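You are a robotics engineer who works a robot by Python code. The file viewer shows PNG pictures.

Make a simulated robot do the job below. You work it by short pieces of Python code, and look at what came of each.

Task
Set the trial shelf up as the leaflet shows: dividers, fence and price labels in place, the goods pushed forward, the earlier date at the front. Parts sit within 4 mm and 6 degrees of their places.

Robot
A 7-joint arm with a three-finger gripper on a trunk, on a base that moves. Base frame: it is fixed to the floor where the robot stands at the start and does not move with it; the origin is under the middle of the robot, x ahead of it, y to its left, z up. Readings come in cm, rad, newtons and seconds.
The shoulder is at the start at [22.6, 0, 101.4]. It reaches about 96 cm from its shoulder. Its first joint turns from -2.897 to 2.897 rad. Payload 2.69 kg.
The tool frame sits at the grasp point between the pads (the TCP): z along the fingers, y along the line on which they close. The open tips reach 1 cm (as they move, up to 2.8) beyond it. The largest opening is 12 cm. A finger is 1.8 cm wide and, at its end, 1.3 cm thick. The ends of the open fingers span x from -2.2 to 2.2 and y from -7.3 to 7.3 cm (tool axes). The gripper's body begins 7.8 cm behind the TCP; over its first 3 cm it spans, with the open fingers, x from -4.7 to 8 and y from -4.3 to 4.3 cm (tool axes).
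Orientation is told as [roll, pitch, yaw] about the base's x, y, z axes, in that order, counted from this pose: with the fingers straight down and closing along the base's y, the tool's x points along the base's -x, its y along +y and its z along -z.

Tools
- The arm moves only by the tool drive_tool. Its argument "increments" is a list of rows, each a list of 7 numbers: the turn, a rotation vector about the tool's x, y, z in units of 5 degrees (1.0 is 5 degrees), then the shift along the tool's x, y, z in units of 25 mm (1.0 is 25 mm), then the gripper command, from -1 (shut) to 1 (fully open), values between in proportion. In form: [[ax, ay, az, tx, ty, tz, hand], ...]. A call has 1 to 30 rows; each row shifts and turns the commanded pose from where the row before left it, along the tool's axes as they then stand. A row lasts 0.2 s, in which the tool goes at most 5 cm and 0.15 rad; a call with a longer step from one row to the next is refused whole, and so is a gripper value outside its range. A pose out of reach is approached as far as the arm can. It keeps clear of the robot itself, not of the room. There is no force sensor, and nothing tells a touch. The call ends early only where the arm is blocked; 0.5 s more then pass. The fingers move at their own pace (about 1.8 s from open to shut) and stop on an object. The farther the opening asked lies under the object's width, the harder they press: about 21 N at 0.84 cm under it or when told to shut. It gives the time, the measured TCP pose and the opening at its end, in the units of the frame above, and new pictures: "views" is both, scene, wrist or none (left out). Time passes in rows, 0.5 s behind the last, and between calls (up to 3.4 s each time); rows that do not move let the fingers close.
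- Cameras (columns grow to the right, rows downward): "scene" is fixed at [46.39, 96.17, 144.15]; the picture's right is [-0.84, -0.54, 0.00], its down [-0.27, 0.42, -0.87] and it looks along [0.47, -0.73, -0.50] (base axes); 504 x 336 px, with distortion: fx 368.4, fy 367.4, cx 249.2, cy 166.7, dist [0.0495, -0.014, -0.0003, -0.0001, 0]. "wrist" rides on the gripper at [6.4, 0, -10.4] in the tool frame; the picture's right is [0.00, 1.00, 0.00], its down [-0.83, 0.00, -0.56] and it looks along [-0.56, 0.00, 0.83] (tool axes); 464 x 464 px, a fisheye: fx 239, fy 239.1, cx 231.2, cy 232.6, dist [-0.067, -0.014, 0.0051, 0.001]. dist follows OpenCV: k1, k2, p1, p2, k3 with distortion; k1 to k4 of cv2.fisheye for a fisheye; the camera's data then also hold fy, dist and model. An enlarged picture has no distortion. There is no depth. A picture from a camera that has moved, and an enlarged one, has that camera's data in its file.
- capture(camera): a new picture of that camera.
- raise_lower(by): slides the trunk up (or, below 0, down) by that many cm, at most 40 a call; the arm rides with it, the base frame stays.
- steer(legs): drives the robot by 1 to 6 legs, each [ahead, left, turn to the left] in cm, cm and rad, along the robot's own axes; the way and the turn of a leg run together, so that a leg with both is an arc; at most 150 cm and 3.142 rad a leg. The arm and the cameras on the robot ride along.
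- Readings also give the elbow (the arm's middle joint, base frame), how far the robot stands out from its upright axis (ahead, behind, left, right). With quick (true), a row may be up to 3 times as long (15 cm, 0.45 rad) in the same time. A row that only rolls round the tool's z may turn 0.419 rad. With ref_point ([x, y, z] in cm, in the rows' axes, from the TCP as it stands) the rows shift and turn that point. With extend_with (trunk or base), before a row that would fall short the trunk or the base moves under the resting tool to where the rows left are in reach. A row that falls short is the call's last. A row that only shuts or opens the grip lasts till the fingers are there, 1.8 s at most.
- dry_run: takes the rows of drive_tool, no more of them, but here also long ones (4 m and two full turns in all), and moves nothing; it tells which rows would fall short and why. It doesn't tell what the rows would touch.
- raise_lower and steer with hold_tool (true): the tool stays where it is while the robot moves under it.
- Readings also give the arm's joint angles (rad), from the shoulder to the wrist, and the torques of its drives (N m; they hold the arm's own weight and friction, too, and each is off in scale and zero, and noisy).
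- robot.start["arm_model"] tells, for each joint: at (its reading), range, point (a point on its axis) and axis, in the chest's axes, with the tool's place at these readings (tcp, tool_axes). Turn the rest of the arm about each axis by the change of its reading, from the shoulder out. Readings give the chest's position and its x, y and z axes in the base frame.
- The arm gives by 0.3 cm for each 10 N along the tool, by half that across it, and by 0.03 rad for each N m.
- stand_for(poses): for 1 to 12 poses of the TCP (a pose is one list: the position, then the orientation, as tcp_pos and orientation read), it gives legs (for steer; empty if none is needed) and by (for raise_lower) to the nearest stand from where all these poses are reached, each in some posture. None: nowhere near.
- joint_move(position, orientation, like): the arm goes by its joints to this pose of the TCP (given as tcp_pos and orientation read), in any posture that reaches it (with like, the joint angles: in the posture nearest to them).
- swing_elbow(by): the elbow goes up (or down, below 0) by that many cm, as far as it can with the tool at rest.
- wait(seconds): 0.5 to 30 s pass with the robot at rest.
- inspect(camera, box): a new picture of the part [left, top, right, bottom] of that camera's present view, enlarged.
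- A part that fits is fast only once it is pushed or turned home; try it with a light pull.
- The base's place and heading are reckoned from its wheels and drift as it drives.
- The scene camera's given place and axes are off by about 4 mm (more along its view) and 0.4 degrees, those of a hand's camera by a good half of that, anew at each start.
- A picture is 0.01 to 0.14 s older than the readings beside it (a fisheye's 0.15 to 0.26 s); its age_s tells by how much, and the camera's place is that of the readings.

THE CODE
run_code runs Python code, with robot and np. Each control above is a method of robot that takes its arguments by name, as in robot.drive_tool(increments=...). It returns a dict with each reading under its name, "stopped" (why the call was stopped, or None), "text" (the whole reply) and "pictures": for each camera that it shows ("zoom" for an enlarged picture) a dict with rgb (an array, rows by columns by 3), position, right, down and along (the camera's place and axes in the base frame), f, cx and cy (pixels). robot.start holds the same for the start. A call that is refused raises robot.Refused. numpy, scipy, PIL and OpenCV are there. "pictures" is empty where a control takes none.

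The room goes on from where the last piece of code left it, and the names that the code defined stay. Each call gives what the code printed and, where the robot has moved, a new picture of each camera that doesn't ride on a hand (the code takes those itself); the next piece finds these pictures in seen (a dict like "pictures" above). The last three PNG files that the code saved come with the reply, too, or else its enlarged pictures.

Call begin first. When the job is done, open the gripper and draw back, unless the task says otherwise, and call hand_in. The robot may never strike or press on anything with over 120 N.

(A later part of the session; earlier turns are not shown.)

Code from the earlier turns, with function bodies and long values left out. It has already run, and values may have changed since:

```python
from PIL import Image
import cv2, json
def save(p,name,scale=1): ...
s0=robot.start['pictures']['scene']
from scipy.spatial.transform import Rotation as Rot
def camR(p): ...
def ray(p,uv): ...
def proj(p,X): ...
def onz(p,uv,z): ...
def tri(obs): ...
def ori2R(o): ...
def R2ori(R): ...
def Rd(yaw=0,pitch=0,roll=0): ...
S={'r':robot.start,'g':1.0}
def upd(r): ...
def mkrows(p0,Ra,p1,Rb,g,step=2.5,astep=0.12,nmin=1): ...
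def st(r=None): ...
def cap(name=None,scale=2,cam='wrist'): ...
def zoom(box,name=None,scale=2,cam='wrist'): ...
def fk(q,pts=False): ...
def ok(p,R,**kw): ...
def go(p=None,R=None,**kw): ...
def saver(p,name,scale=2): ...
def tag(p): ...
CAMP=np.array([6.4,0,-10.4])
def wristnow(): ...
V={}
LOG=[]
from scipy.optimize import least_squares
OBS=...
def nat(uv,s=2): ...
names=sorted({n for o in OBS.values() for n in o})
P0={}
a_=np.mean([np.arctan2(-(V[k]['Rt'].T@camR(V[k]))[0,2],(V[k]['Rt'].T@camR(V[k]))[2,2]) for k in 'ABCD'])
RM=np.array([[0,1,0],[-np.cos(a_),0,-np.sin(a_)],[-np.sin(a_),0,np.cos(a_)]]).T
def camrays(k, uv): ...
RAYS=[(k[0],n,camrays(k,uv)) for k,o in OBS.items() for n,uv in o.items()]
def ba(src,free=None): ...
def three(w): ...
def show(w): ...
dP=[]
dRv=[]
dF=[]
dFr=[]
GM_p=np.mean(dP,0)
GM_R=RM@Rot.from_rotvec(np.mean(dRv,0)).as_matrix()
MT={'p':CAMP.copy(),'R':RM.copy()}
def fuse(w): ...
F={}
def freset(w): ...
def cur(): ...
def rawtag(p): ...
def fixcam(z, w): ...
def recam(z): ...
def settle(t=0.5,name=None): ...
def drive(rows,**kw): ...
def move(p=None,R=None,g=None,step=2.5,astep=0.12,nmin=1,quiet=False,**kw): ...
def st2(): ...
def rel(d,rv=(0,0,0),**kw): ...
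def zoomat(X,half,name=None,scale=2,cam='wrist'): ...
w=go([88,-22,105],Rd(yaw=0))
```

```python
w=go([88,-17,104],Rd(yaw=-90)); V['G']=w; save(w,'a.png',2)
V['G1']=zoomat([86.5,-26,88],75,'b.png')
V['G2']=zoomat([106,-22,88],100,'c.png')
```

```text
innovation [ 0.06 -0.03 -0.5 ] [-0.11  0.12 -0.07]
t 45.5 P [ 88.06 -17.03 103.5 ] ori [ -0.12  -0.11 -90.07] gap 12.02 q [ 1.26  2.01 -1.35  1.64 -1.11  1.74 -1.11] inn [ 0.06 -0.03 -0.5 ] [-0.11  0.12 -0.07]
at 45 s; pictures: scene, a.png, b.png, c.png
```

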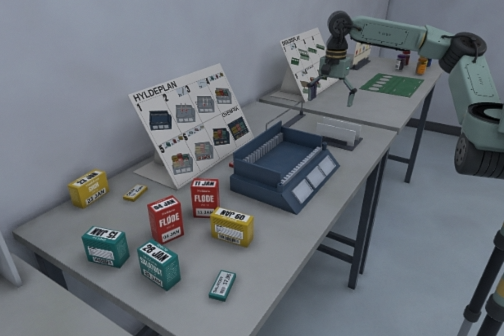

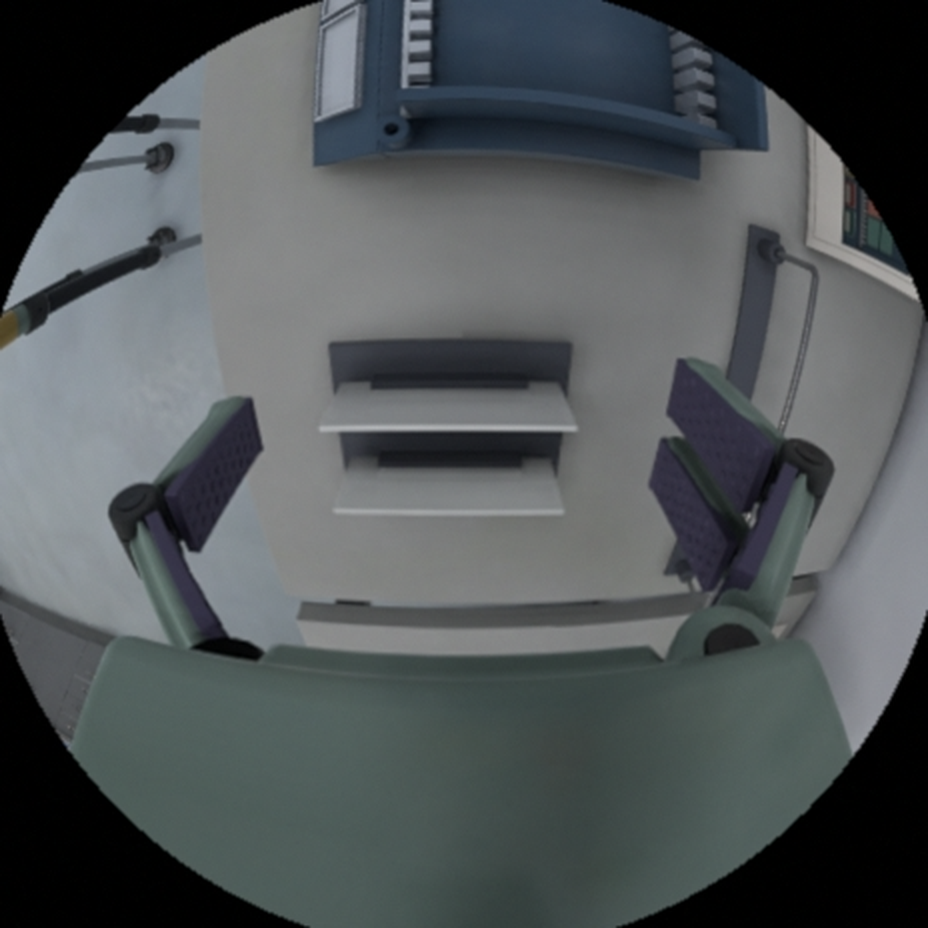

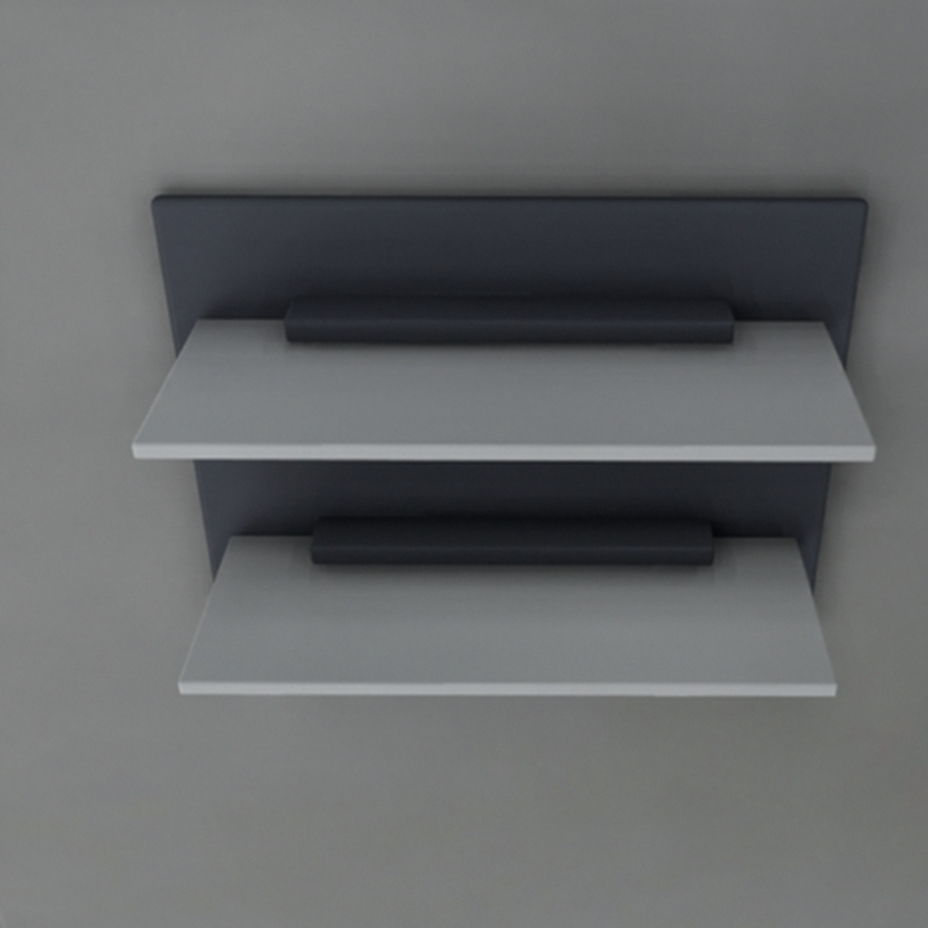

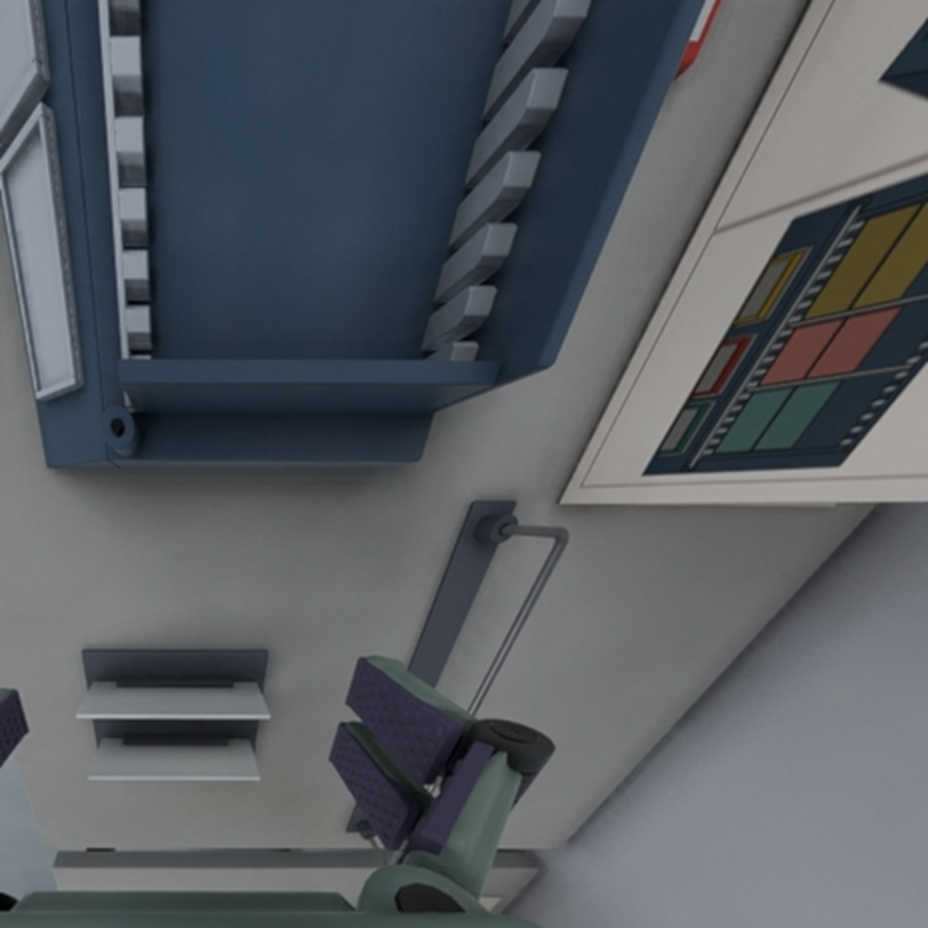

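```python
w=go([78,20,108],Rd(yaw=-68))
def grip(gap=None,g=None,n=1):
    if g is None: g=gap/6.0-1
    S['g']=float(np.clip(g,-1,1)); drive([[0,0,0,0,0,0,S['g']]]*n); w=settle(); return w
FG={}
ims=[]
for gp in [12,8,6,4,2,0]:
    w=grip(gp); z=zoomat(F['p']+[0,0,1],26,cam='scene'); FG[gp]=(w,z); print(gp,w['gap'],F['p'],z['f'])
    im=z['rgb'].copy().astype(np.uint8)
    for k in range(-1,4):
        a=proj(z,F['p']+F['R']@[0,-7,k]); b=proj(z,F['p']+F['R']@[0,7,k])
        cv2.line(im,tuple(int(round(x)) for x in a),tuple(int(round(x)) for x in b),(255,0,0) if k==0 else (255,255,0),1)
    ims.append(im)
Image.fromarray(np.vstack([np.hstack(ims[:2]),np.hstack(ims[2:4]),np.hstack(ims[4:])])).save('a.png')
save(w,'b.png',2)
zc=zoom([182,130,282,230],'c.png'); fixcam(zc,w)
```

```text
innovation [-0.26  0.08  0.12] [0.25 0.15 0.22]
t 49.5 P [ 77.74  20.08 108.12] ori [ -0.04   0.29 -67.78] gap 12.02 q [ 0.55  2.05 -1.15  1.82 -0.98  1.8  -0.52] inn [-0.26  0.08  0.12] [0.25 0.15 0.22]
12 12.02 [ 77.74  20.08 108.12] 2347.8
8 7.99 [ 77.74  20.08 108.12] 2347.8
6 6.01 [ 77.74  20.08 108.12] 2347.8
4 3.98 [ 77.74  20.08 108.12] 2347.8
2 2.0 [ 77.74  20.08 108.12] 2347.8
0 0.0 [ 77.74  20.08 108.12] 2347.8
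at 57 s; pictures: scene, a.png, b.png, c.png
```

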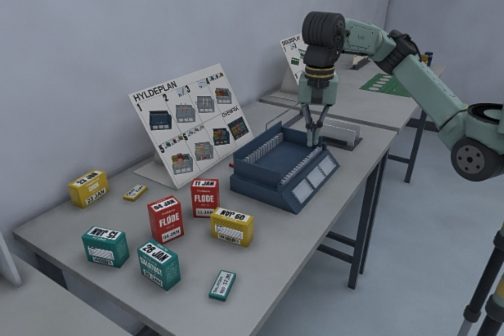

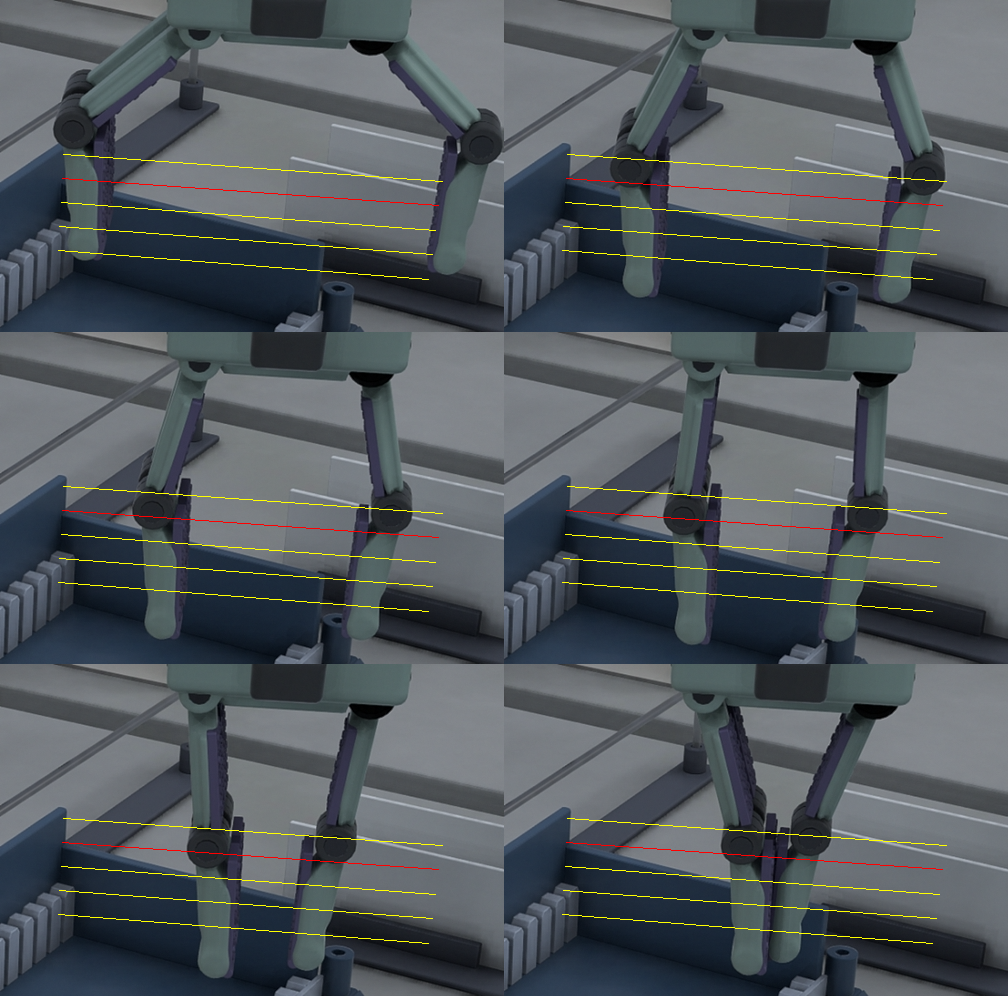

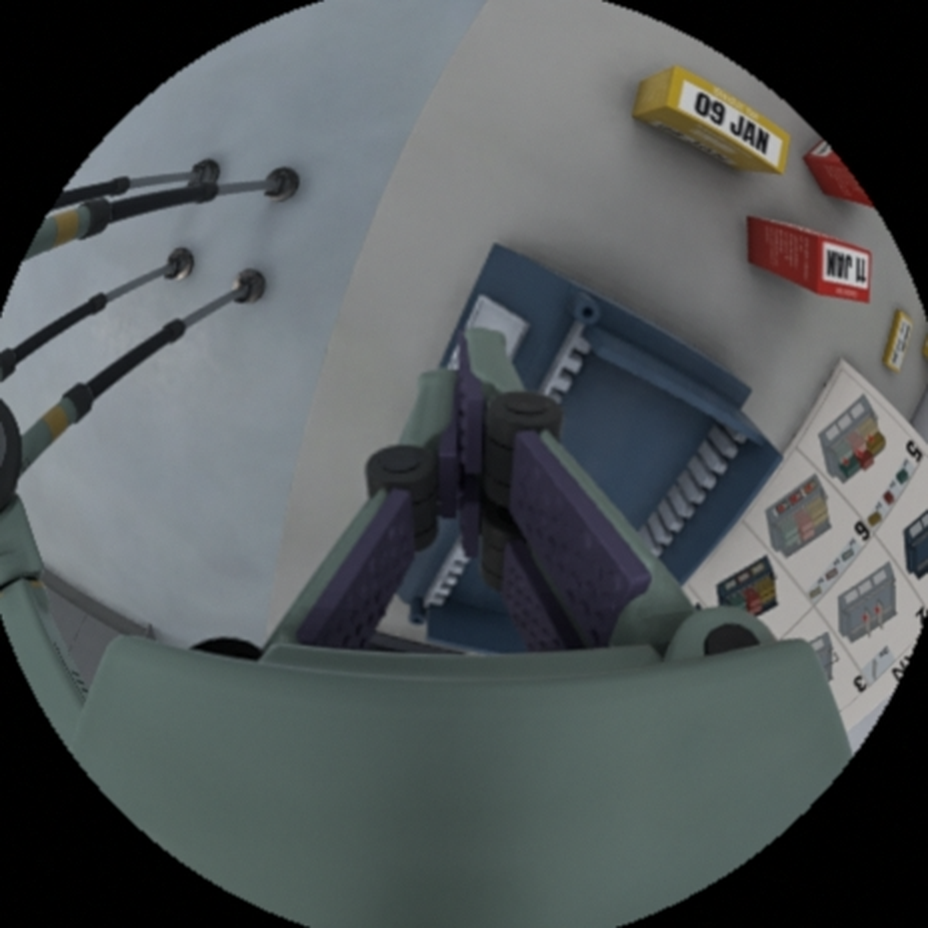

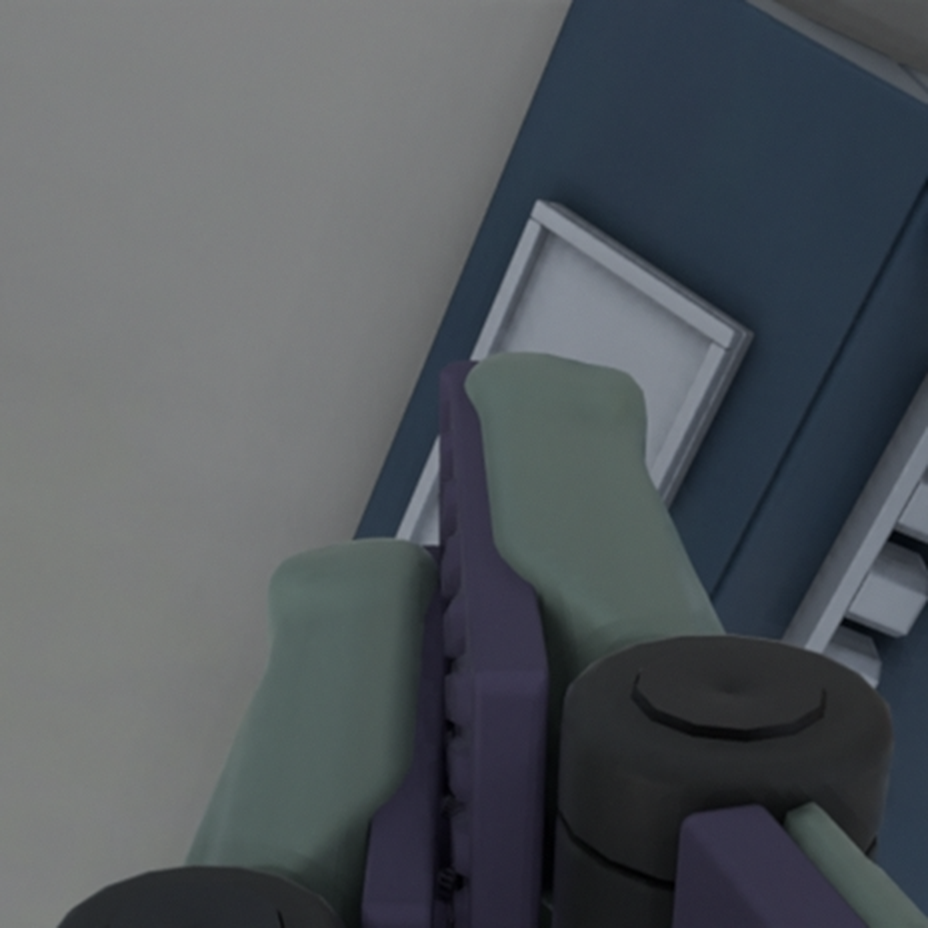

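```python
def ext(gap): return 2.8-(5.9-np.sqrt(5.9**2-((gap-3.4)/2)**2))
def totool(z,uv,axis,val):
    d=z['Rw'].T@ray(z,uv); o=z['Rw'].T@(z['position']-z['P']); return o+d*(val-o[axis])/d[axis]
print(totool(zc,nat((441,380)),0,2.2),totool(zc,nat((445,700)),0,2.2),totool(zc,nat((446,860)),0,2.2))
grip(12)
go([88,8,105],Rd(yaw=0,pitch=-20))
w=rel([0,0,-0.5]); V['H']=w; save(w,'a.png',2)
V['H1']=zoomat([92,7,90],150,'b.png')
V['H2']=zoomat([99,7,92],75,'c.png')
```

```text
[ 2.2  -0.1   2.59] [ 2.2  -0.05 -2.05] [ 2.2  -0.04 -3.48]
innovation [ 0.25 -0.18  0.13] [-0.26 -0.34 -0.18]
t 62.6 P [ 88.25   7.82 105.13] ori [ -0.28 -20.34  -0.08] gap 11.98 q [ 0.84  1.84 -1.08  1.98 -1.46  1.77 -1.95] inn [ 0.25 -0.18  0.13] [-0.26 -0.34 -0.18]
t 63.5 P [ 88.21   7.89 104.62] ori [ -0.29 -20.34  -0.09] gap 11.98 q [ 0.84  1.84 -1.09  1.99 -1.46  1.77 -1.94] inn [-0.07  0.13 -0.02] [-0.03  0.   -0.02]
at 64 s; pictures: scene, a.png, b.png, c.png
```

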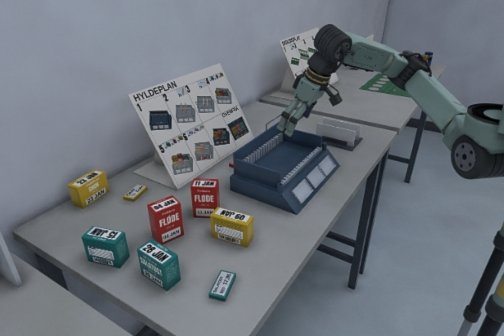

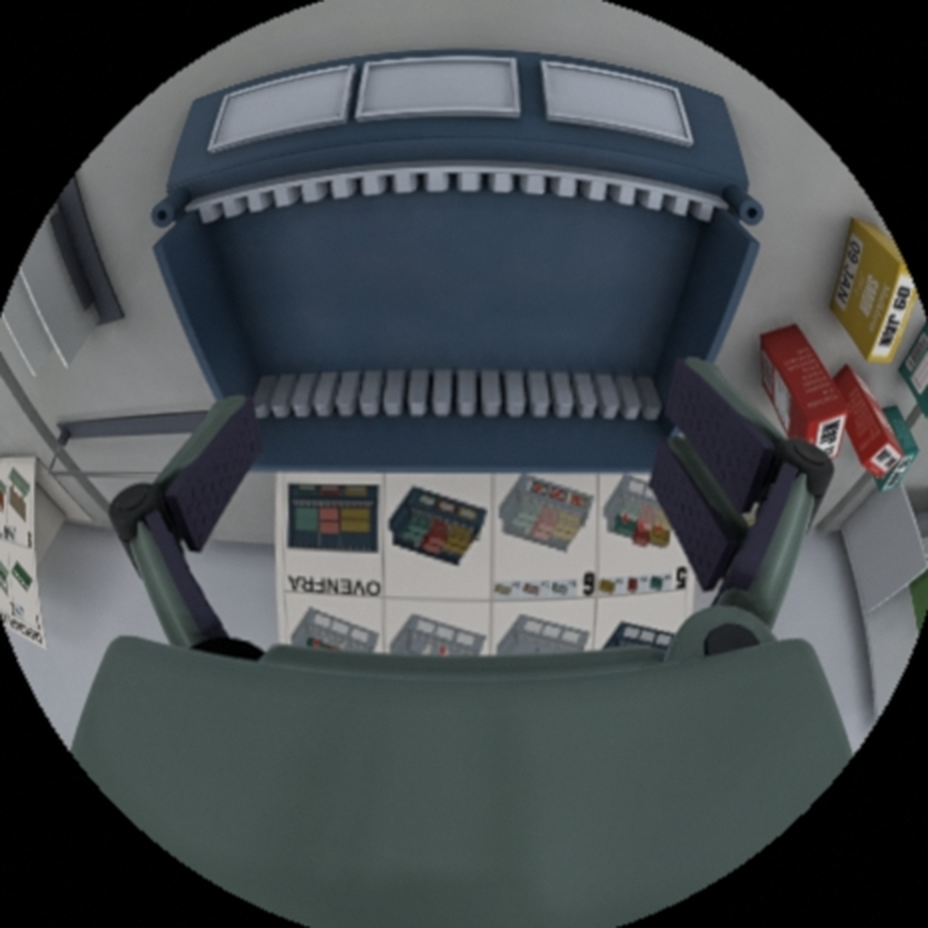

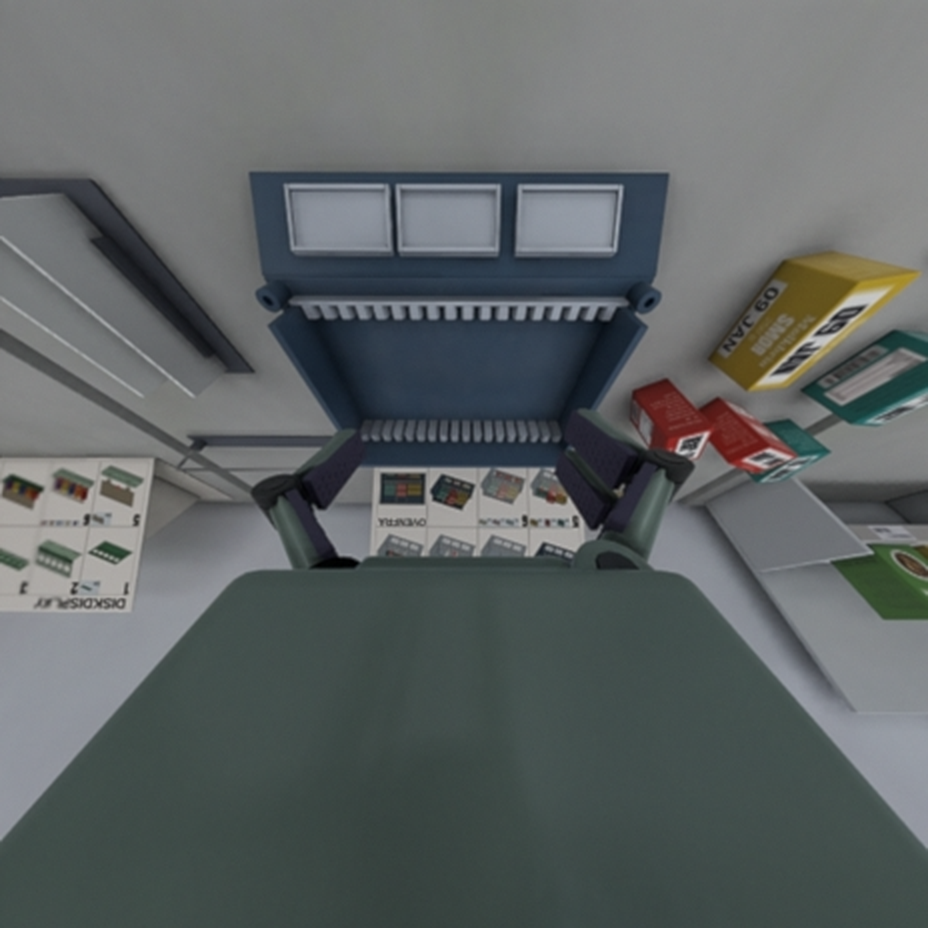

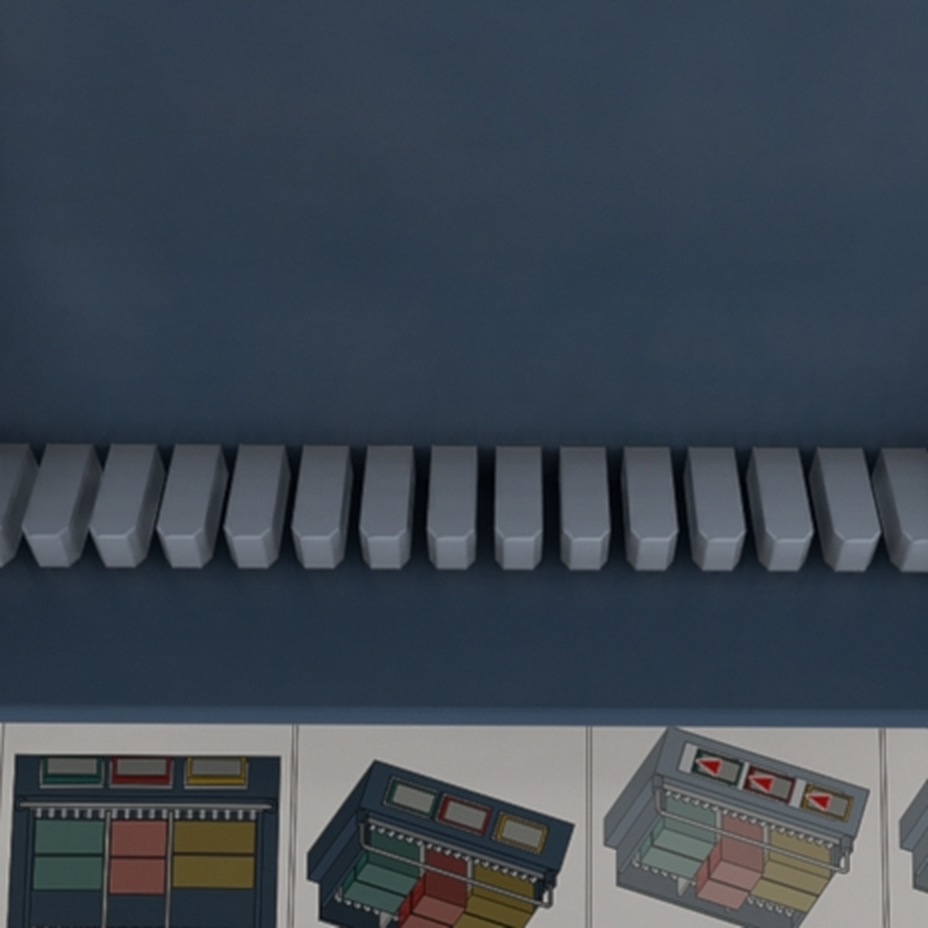

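```python
V['H3']=zoomat([84,17,90],42,'a.png')
V['H4']=zoomat([84,-2,90],42,'b.png')
V['H5']=zoomat([84,7.5,90],45,'c.png')
```

```text
at 64 s; pictures: a.png, b.png, c.png
```

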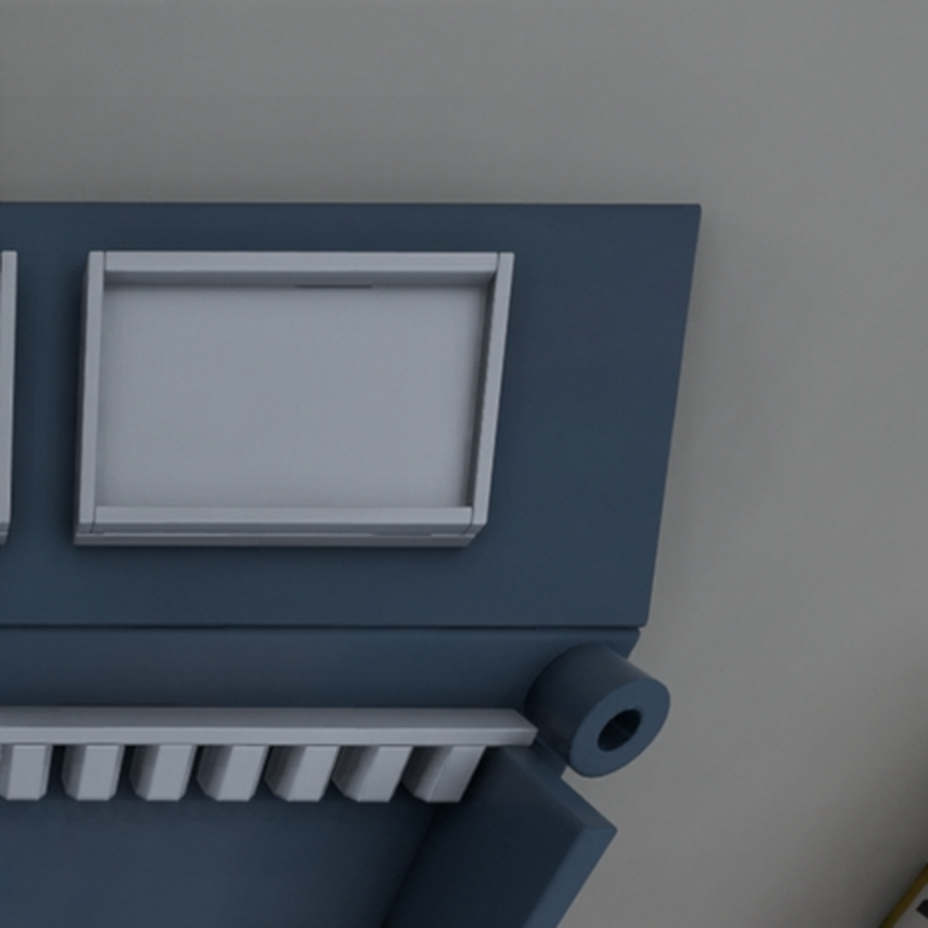

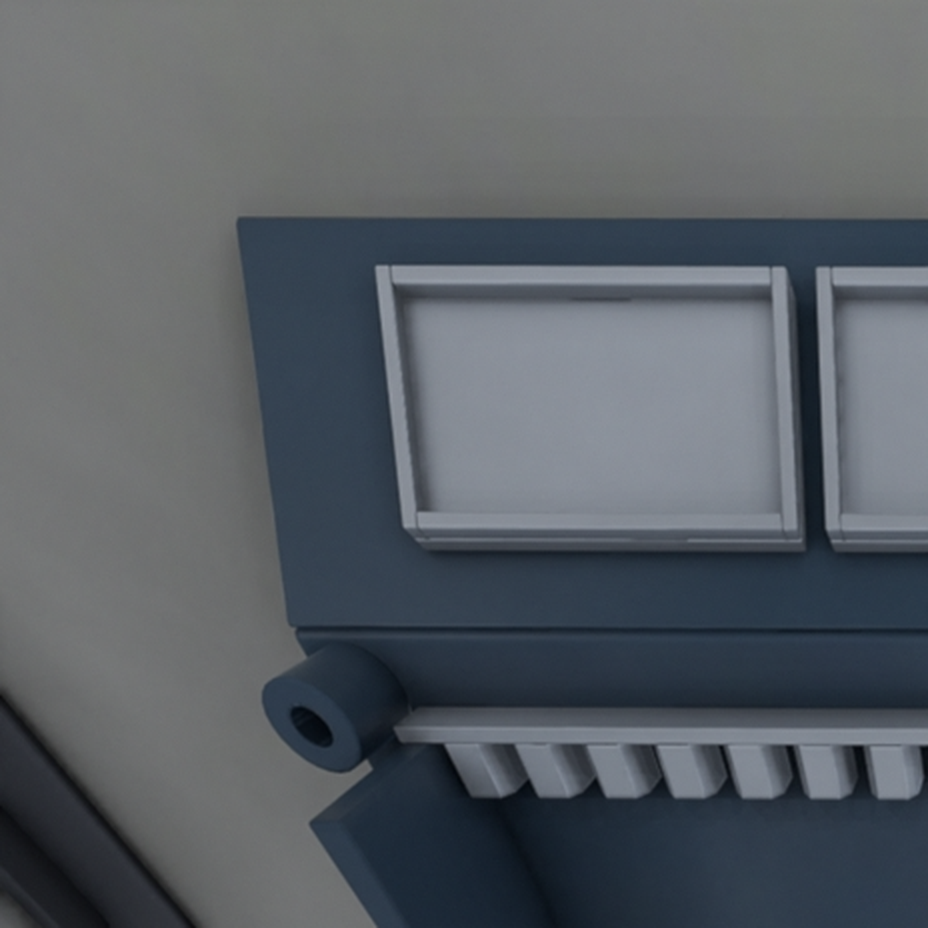

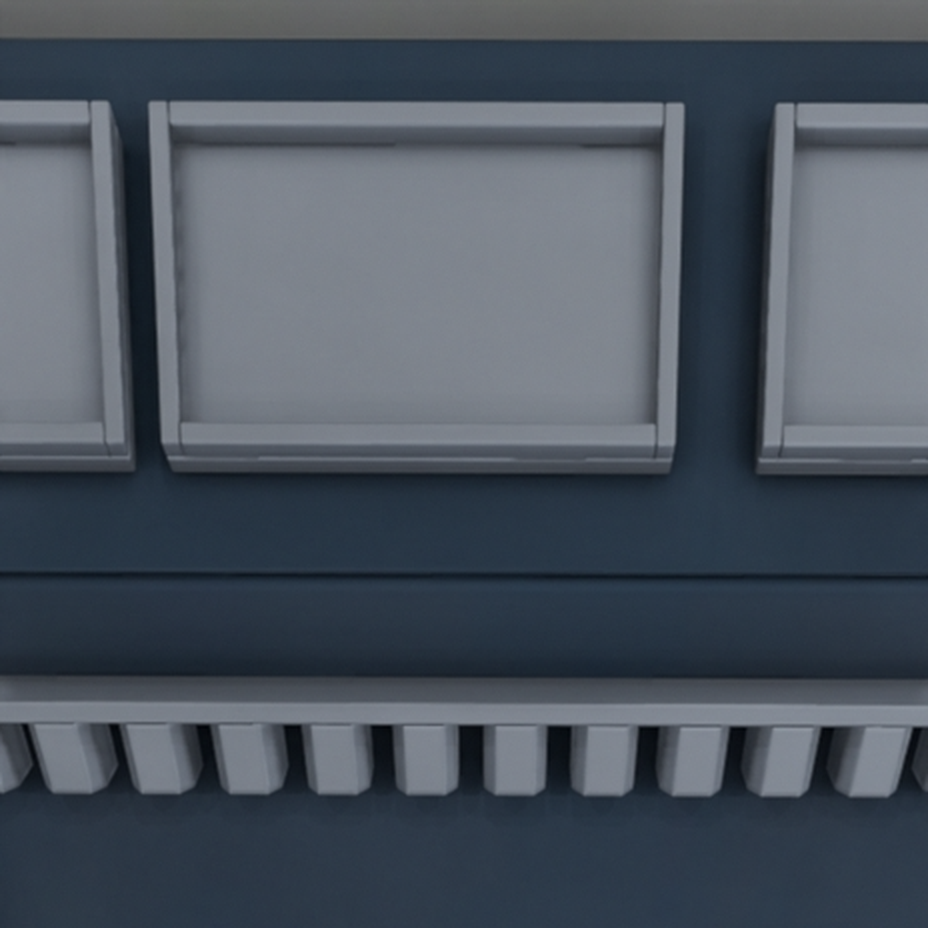

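```python
go([96,8,106],Rd(yaw=-90))
w=rel([0,0,-0.5]); V['I']=w; save(w,'a.png',2)
V['I1']=zoomat([97,5,92],85,'b.png')
V['I2']=zoomat([85,3,90],70,'c.png')
```

```text
innovation [-0.13 -0.09 -0.03] [0.19 0.4  0.17]
t 67.2 P [ 95.87   7.91 105.97] ori [ -0.4    0.19 -89.83] gap 11.98 q [ 0.59  1.96 -1.32  1.36 -1.22  1.88 -0.71] inn [-0.13 -0.09 -0.03] [0.19 0.4  0.17]
t 68.2 P [ 95.95   7.96 105.48] ori [ -0.41   0.19 -89.8 ] gap 11.98 q [ 0.59  1.95 -1.33  1.37 -1.23  1.87 -0.7 ] inn [0.15 0.08 0.04] [0.01 0.02 0.06]
at 68 s; pictures: scene, a.png, b.png, c.png
```

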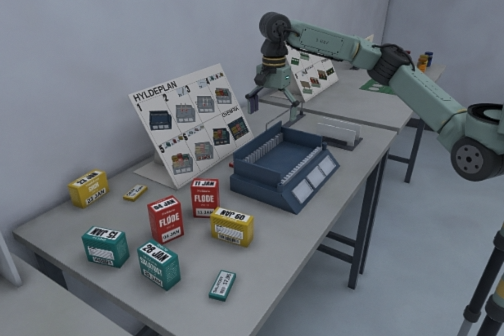

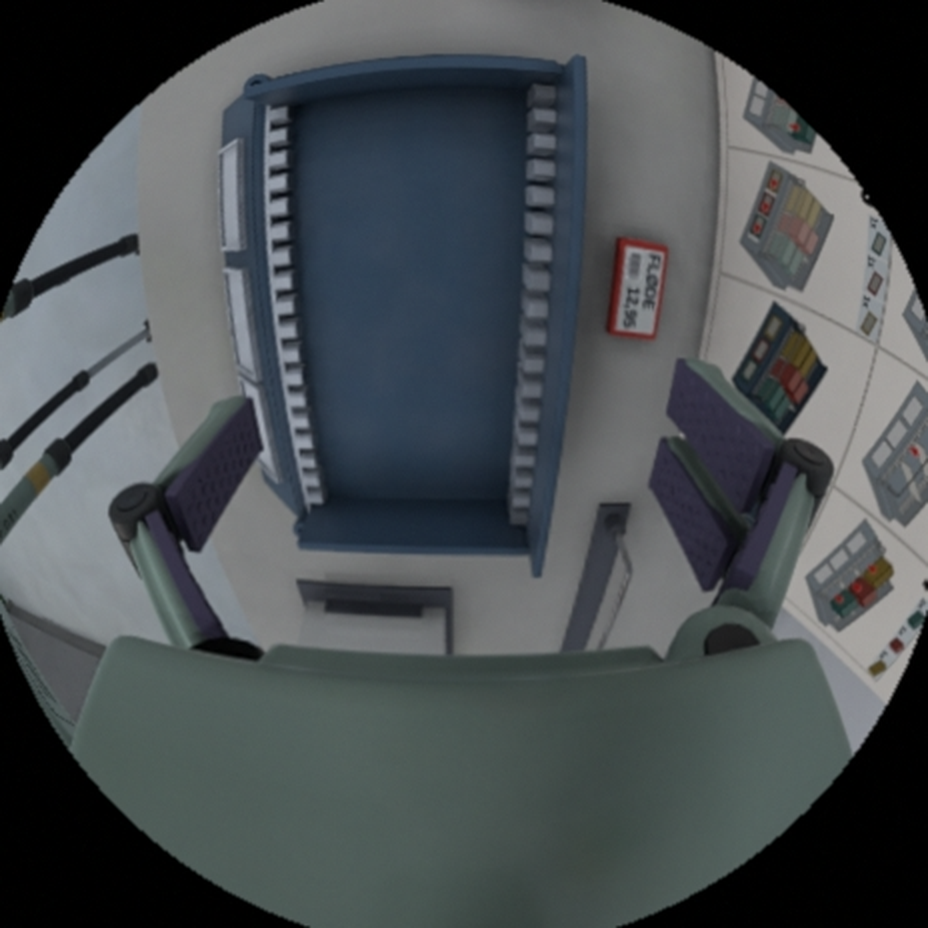

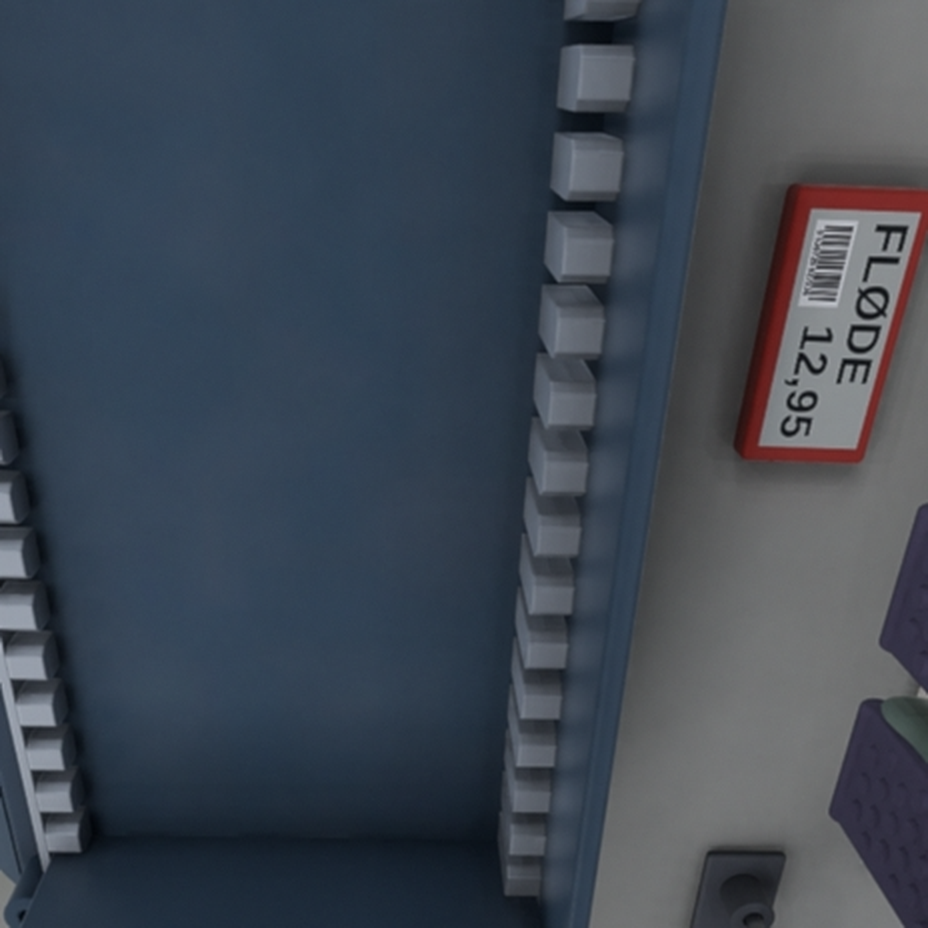

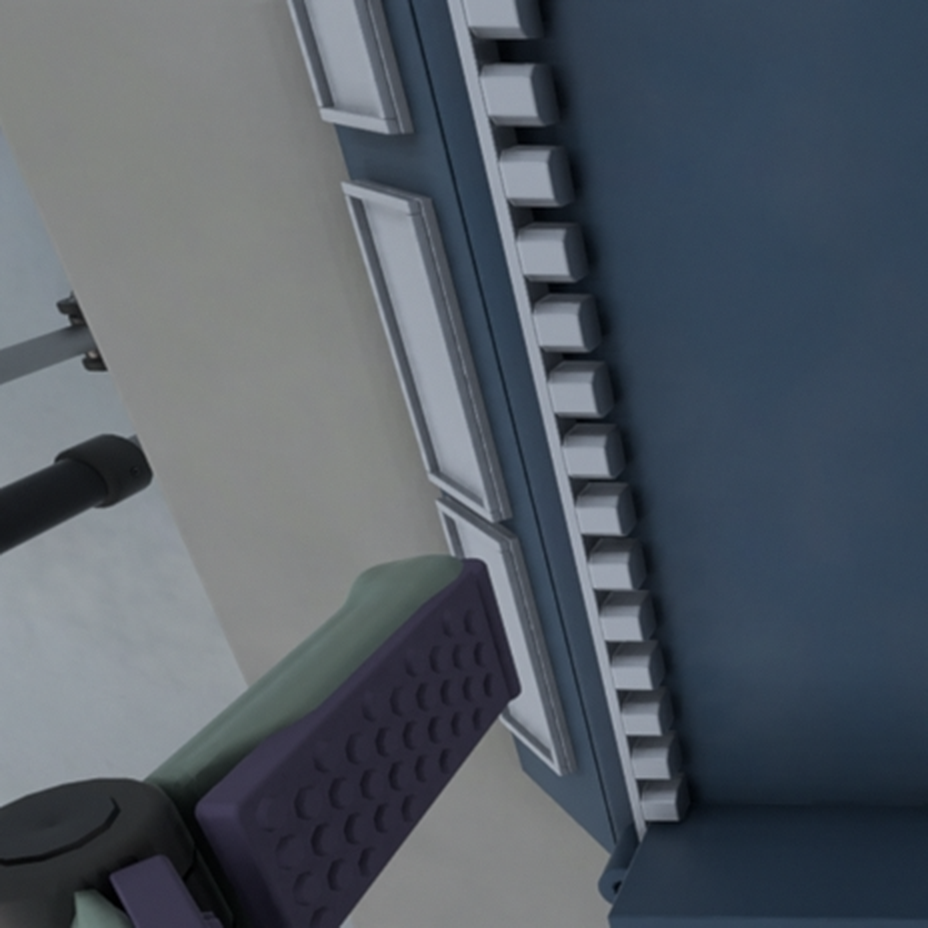

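```python
for k in 'ABCD':
    w=V[k]
    if 'P' not in w:
        if 'fk' not in w: w['fk']=(w['tcp'],w['Rt'])
        w['Rraw']=camR(w); w['P'],w['Rw']=fuse(w)
        for kk in list(V):
            if kk[0]==k: fixcam(V[kk],w)
OBS.update({
'H3':dict(SL=(620,730),Ybr=(89,251),Ybl=(514,253),Ytr=(78,523),Ytl=(486,526),Rbl=(16,251),Rtl=(9,523),FL=(701,205),TL=(648,626),LL=(530,745),WLo=(617,830)),
'H4':dict(SR=(312,726),Gbr=(375,266),Gbl=(786,267),Gtr=(403,528),Gtl=(798,531),Rbr=(817,268),Rtr=(826,531),FR=(237,218),TR=(288,626),LR=(402,743),WRo=(310,823)),
'H5':dict(Gbl=(109,101),Gtl=(125,443),Rbr=(149,101),Rbl=(684,103),Rtr=(162,443),Rtl=(676,446),Ybr=(776,104),Ytr=(764,446)),
'F2':dict(SR=(217,797),SL=(882,798),Gbr=(233,656),Gbl=(394,657),Gtr=(246,733),Gtl=(411,735),Rbr=(405,657),Rbl=(563,657),Rtl=(586,734),Ybr=(590,657),Ybl=(750,658),Ytl=(779,734),Ytr=(607,734),FR=(162,646),FL=(793,648)),
'G2':dict(SR=(118,428),FR=(48,467),Gbr=(40,401),Gtr=(77,388),WRo=(121,382)),
'I2':dict(Rbl=(342,183),Rtl=(416,200),Rbr=(429,481),Rtr=(496,522),Gbl=(437,501),Gtl=(503,541),Gtr=(560,774),Ybr=(322,120),Ytr=(390,134)),
'F1':dict(Atf=(444,216),Atr=(469,901),Btf=(126,215),Btr=(246,900),Abf=(469,239),Bbf=(216,239),Bbr=(294,814)),
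'G1':dict(Atf=(133,451),Atr=(875,453),Abf=(196,320),Btf=(179,688),Btr=(837,690),Bbf=(230,536),Bbr=(797,538)),
})
OBS['A1'].update(WLo=(454,793),LL=(420,749)); OBS['A2'].update(WRo=(201,789),LR=(260,741)); OBS['B2'].update(WRo=(390,817),LR=(389,724)); OBS['D2'].update(WLo=(613,624))
def BA(OBS,sp=0.06,sr=0.06):
    names=sorted({n for o in OBS.values() for n in o if sum(n in oo for oo in OBS.values())>1})
    P0={n:tri([(V[k],nat(o[n])) for k,o in OBS.items() if n in o])[0] for n in names}
    grp=sorted({k[0] for k in OBS}); gi=[];ni=[];D=[];lab=[]
    for k,o in OBS.items():
        for n,uv in o.items():
            if n in names:
                gi.append(grp.index(k[0]));ni.append(names.index(n));D.append((V[k]['Rw']@MT['R']).T@ray(V[k],nat(uv)));lab.append((k,n))
    gi=np.array(gi);ni=np.array(ni);D=np.array(D)
    GP=np.array([V[g]['P'] for g in grp]);GR=np.array([V[g]['Rw'] for g in grp])
    def un(x): return x[:3],x[3:6],x[6:6+3*len(names)].reshape(-1,3),x[6+3*len(names):].reshape(-1,6)
    def f(x):
        dt,dr,P,E=un(x)
        Rt=Rot.from_rotvec(E[:,3:]).as_matrix()@GR; C=GP+E[:,:3]+Rt@(CAMP+dt); Rc=Rt@RM@Rot.from_rotvec(dr).as_matrix()
        v=P[ni]-C[gi]; v/=np.linalg.norm(v,axis=1,keepdims=True)
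        r=np.cross(np.einsum('nij,nj->ni',Rc[gi],D),v)/0.0008
        return np.r_[r.ravel(),dt/0.22,dr/0.004,(E/np.array([sp]*3+[np.radians(sr)]*3)).ravel()]
    x0=np.r_[np.zeros(6),np.concatenate([P0[n] for n in names]),np.zeros(6*len(grp))]
    s=least_squares(f,x0,loss='soft_l1',f_scale=2); dt,dr,P,E=un(s.x); sd=np.sqrt(np.diag(np.linalg.inv(s.jac.T@s.jac)))
    r=np.linalg.norm(s.fun[:3*len(D)].reshape(-1,3),axis=1)*0.8
    print('rms',np.sqrt(np.mean(r**2)),'dt',dt,'dr',np.degrees(dr),'sd',sd[:3],np.degrees(sd[3:6]))
    print([(lab[i],round(r[i],1)) for i in np.argsort(-r)[:6]])
    for g,e in zip(grp,E): print(g,e[:3],np.degrees(e[3:]))
    return dt,dr,dict(zip(names,P)),dict(zip(grp,E))
dt,dr,PT,E=BA(OBS)
for n,p in PT.items(): print(n,p)
```

```text
rms 1.0424388498235067 dt [-0.01  0.03 -0.11] dr [-0.12  0.22 -0.3 ] sd [0.05 0.04 0.16] [0.07 0.07 0.08]
[(('G2', 'Gtr'), np.float64(3.5)), (('F2', 'Ytr'), np.float64(3.5)), (('D1', 'Gtr'), np.float64(3.3)), (('G2', 'Gbr'), np.float64(2.9)), (('I2', 'Rtl'), np.float64(2.7)), (('C1', 'Rtl'), np.float64(2.6))]
A [0.03 0.01 0.05] [ 0.02 -0.    0.02]
B [ 0.   -0.03 -0.02] [ 0.   -0.04 -0.01]
C [ 0.   -0.03  0.02] [-0.01  0.02 -0.05]
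D [ 0.03  0.04 -0.03] [-0.   -0.06  0.01]
F [-0.02 -0.04 -0.01] [-0.01  0.03 -0.04]
G [-0.05  0.02  0.09] [0.01 0.05 0.06]
H [-0.03  0.   -0.1 ] [0.01 0.   0.03]
I [ 0.03  0.02 -0.01] [ 0.01 -0.01  0.01]
Abf [ 80.   -23.34  85.61]
Atf [ 79.99 -23.53  91.39]
Atr [ 94.58 -23.51  91.3 ]
Bbf [ 80.02 -29.31  85.61]
Bbr [ 94.6  -29.37  85.41]
Btf [ 80.   -29.53  91.4 ]
Btr [ 94.58 -29.53  91.31]
FL [78.93 23.22 84.88]
FR [78.97 -8.39 84.91]
Gbl [79.45  2.25 86.31]
Gbr [79.47 -5.43 86.23]
Gtl [82.51  2.27 89.22]
Gtr [82.49 -5.41 89.27]
LL [85.36 21.27 91.18]
LR [85.45 -6.47 91.11]
Rbl [79.44 10.48 86.29]
Rbr [79.45  2.84 86.32]
Rtl [82.5  10.52 89.12]
Rtr [82.51  2.82 89.24]
SL [84.81 22.3  92.02]
SR [84.84 -7.43 92.08]
TL [83.8  23.24 89.78]
TR [83.88 -8.46 89.7 ]
WLo [85.43 21.29 94.83]
WRo [85.51 -6.46 94.82]
Ybl [79.43 19.45 86.34]
Ybr [79.43 11.81 86.29]
Ytl [82.47 19.52 89.22]
Ytr [82.5  11.83 89.16]
at 68 s; pictures: none, as the robot has not moved
```

```python
MT['p']=CAMP+dt; MT['R']=RM@Rot.from_rotvec(dr).as_matrix()
for k,z in V.items():
    if k[0] in E and not z.get('adj'):
        e=E[k[0]]; z['P']=z['P']+e[:3]; z['Rw']=Rot.from_rotvec(e[3:]).as_matrix()@z['Rw']; z['adj']=True; recam(z)
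recam(zc)
print('pad plane',totool(zc,nat((441,380)),0,2.2),totool(zc,nat((445,700)),0,2.2))
print('open pads',[totool(V['C2'],nat(u),1,6.0) for u in [(700,590),(647,748),(628,814)]],[totool(V['I2'],nat(u),1,-6.0) for u in [(485,560),(521,693)]])
def onp(z,uv,axis,val):
    d=ray(z,nat(uv)); return z['position']+d*(val-z['position'][axis])/d[axis]
def T(*a):
    X,r=tri([(V[k] if isinstance(k,str) else k,nat(uv)) for k,uv in a]); return X,r
# front teeth tops at the lip's height
print('front',[onp(V['H5'],(u,796),2,91.1) for u in [165,253,339,427,515,603,691,779]])
print(onp(V['H3'],(443,802),2,91.1),onp(V['H4'],(488,798),2,91.1))
print('f18',T(('H4',(488,798)),('I2',(679,806)),('B2',(424,690))))
# rear teeth
for u in [(518,568),(584,568),(650,569),(716,569),(782,570)]:
    print([T(('H2',u),('I1',v)) for v in [(631,80),(621,171),(612,256),(603,337),(594,411)]][0:0], onp(V['H2'],u,2,93.0))
for v in [(631,80),(621,171),(612,256),(603,337),(594,411)]: print(onp(V['I1'],v,2,93.0))
```

```text
pad plane [ 2.2  -0.04  2.34] [ 2.2   0.   -2.23]
open pads [array([2.32, 6.  , 0.81]), array([0.52, 6.  , 0.93]), array([-0.29,  6.  ,  0.91])] [array([ 0.94, -6.  ,  1.05]), array([-0.86, -6.  ,  1.01])]
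front [array([86.48,  2.25, 91.1 ]), array([86.48,  3.75, 91.1 ]), array([86.47,  5.2 , 91.1 ]), array([86.46,  6.69, 91.1 ]), array([86.45,  8.17, 91.1 ]), array([86.44,  9.66, 91.1 ]), array([86.43, 11.14, 91.1 ]), array([86.42, 12.63, 91.1 ])]
[86.42 20.11 91.1 ] [86.47 -5.25 91.1 ]
f18 (array([86.49, -5.29, 90.97]), array([0.04, 0.05, 0.03]))
[] [100.     8.19  93.  ]
[] [99.99  9.66 93.  ]
[] [100.    11.14  93.  ]
[] [99.99 12.62 93.  ]
[] [100.   14.1  93. ]
[100.23  14.18  93.  ]
[100.23  12.72  93.  ]
[100.24  11.24  93.  ]
[100.25   9.71  93.  ]
[100.23   8.2   93.  ]
at 68 s; pictures: none, as the robot has not moved
```

```python
for a,b in [((518,568),(594,411)),((584,568),(603,337)),((650,569),(612,256)),((716,569),(621,171)),((782,570),(631,80))]: print(T(('H2',a),('I1',b)))
for a,b in [((650,540),(565,256)),((716,541),(570,171)),((782,541),(577,80))]: print('front edge',T(('H2',a),('I1',b)))
print('floor',T(('H2',(732,449)),('I1',(556,133))),T(('H2',(796,450)),('I1',(564,45))))
def overlay(z,segs,name,scale=2,pts=(),col=(255,0,0)):
    im=np.array(Image.fromarray(z['rgb'].astype(np.uint8)).resize((z['rgb'].shape[1]*scale,z['rgb'].shape[0]*scale),Image.LANCZOS))
    f=lambda X:(np.atleast_2d(proj(z,X))+0.5)*scale-0.5
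    for s in segs:
        c=col
        if len(s)==3: c=s[2]
        X=np.linspace(s[0],s[1],12)
        if ((X-z['position'])@z['along']).min()<0.5: continue
        u=f(X)
        if np.abs(u).max()<2e4: cv2.polylines(im,[np.round(u*16).astype(np.int32)],False,c,1,cv2.LINE_AA,4)
    for X in pts:
        u=f(X)[0]; cv2.circle(im,tuple(np.round(u*16).astype(int).tolist()),40,(0,255,0),1,cv2.LINE_AA,4)
    if name: Image.fromarray(im).save(name)
    return im
def boxsegs(c,size,R=np.eye(3),col=None):
    out=[];h=np.array(size)/2
    import itertools
    cs=[np.array(s) for s in itertools.product([-1,1],repeat=3)]
    for a in cs:
        for b in cs:
            if np.abs(a-b).sum()==2 and (b-a).sum()>0:
                s=[np.array(c)+R@(a*h),np.array(c)+R@(b*h)]
                out.append(s+[col] if col else s)
    return out
# back wall top: line seen in H2 (inner top edge) and I1
for zz in [96,97,98]: print(zz,onp(V['H2'],(464,708),2,zz),onp(V['H2'],(464,724),2,zz),onp(V['I1'],(660,300),2,zz),onp(V['I1'],(688,300),2,zz))
print('wall corner',T(('A3',(755,722)),('I',(585,58))),T(('G2',(553,366)),('I',(541,576)),('H1',(338,465))))
print('side walls', onp(V['H3'],(585,828),2,94.83),onp(V['H4'],(341,823),2,94.83))
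```

```text
(array([100.27,   8.16,  92.78]), array([0.03, 0.03]))
(array([100.29,   9.67,  92.74]), array([0.02, 0.02]))
(array([100.29,  11.19,  92.74]), array([0.01, 0.01]))
(array([100.28,  12.69,  92.73]), array([0.01, 0.01]))
(array([100.27,  14.18,  92.76]), array([0., 0.]))
front edge (array([99.36, 11.14, 92.7 ]), array([0.05, 0.05]))
front edge (array([99.31, 12.62, 92.75]), array([0.07, 0.07]))
front edge (array([99.29, 14.09, 92.75]), array([0.09, 0.09]))
floor (array([99.32, 13.19, 89.85]), array([0.01, 0.01])) (array([99.35, 14.72, 89.83]), array([0.03, 0.03]))
96 [101.21   7.03  96.  ] [101.82   7.01  96.  ] [100.64  10.94  96.  ] [101.13  10.95  96.  ]
97 [99.81  7.09 97.  ] [100.38   7.07  97.  ] [100.41  11.11  97.  ] [100.88  11.12  97.  ]
98 [98.4   7.15 98.  ] [98.94  7.13 98.  ] [100.18  11.28  98.  ] [100.63  11.28  98.  ]
wall corner (array([100.85,  21.44,  96.49]), array([0.04, 0.04])) (array([100.52,  -6.81,  96.84]), array([0.4 , 0.48, 0.76]))
side walls [85.42 20.71 94.83] [85.5  -5.88 94.83]
at 68 s; pictures: none, as the robot has not moved
```

```python
def goto(p,R=None,iters=2,check=True,**kw):
    R=cur()[1] if R is None else R
    (go if check else move)(p,R,quiet=True,**kw)
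    for i in range(iters):
        p0,Ra=cur()
        if np.linalg.norm(p0-p)<0.04 and np.linalg.norm(Rot.from_matrix(R@Ra.T).as_rotvec())<0.001: break
        move(p,R,quiet=True)
    st2(); return S['w']
go([87.3,-10,106],Rd(yaw=-30),g=-0.5)
w=goto(np.array([87.29,-23.52,96.5]),Rd()); save(w,'a.png',2)
z=zoomat([85,-23.5,91.3],80)
overlay(z,boxsegs([87.29,-23.52,88.42],[14.59,0.3,5.85])+[[F['p']+F['R']@[7.3,0,5.15],F['p']+F['R']@[-7.3,0,5.15],(0,255,0)]],'b.png');
```

```text
innovation [-0.12 -0.01 -0.02] [-0.06 -0.4  -0.08]
t 71.0 P [ 87.18 -10.01 105.98] ori [  0.15  -0.38 -30.08] gap 2.98 q [ 1.14  1.92 -1.18  1.7  -1.16  1.89 -1.92] inn [-0.12 -0.01 -0.02] [-0.06 -0.4  -0.08]
innovation [ 0.33 -0.15 -0.04] [-0.11  0.14 -0.02]
t 75.5 P [ 87.28 -23.5   96.51] ori [-0.04  0.05  0.02] gap 2.98 q [ 1.34  1.8  -1.34  1.67 -1.32  1.77 -2.76] inn [-0.02  0.05  0.03] [-0.12  0.13  0.06]
at 75 s; pictures: scene, a.png, b.png
```

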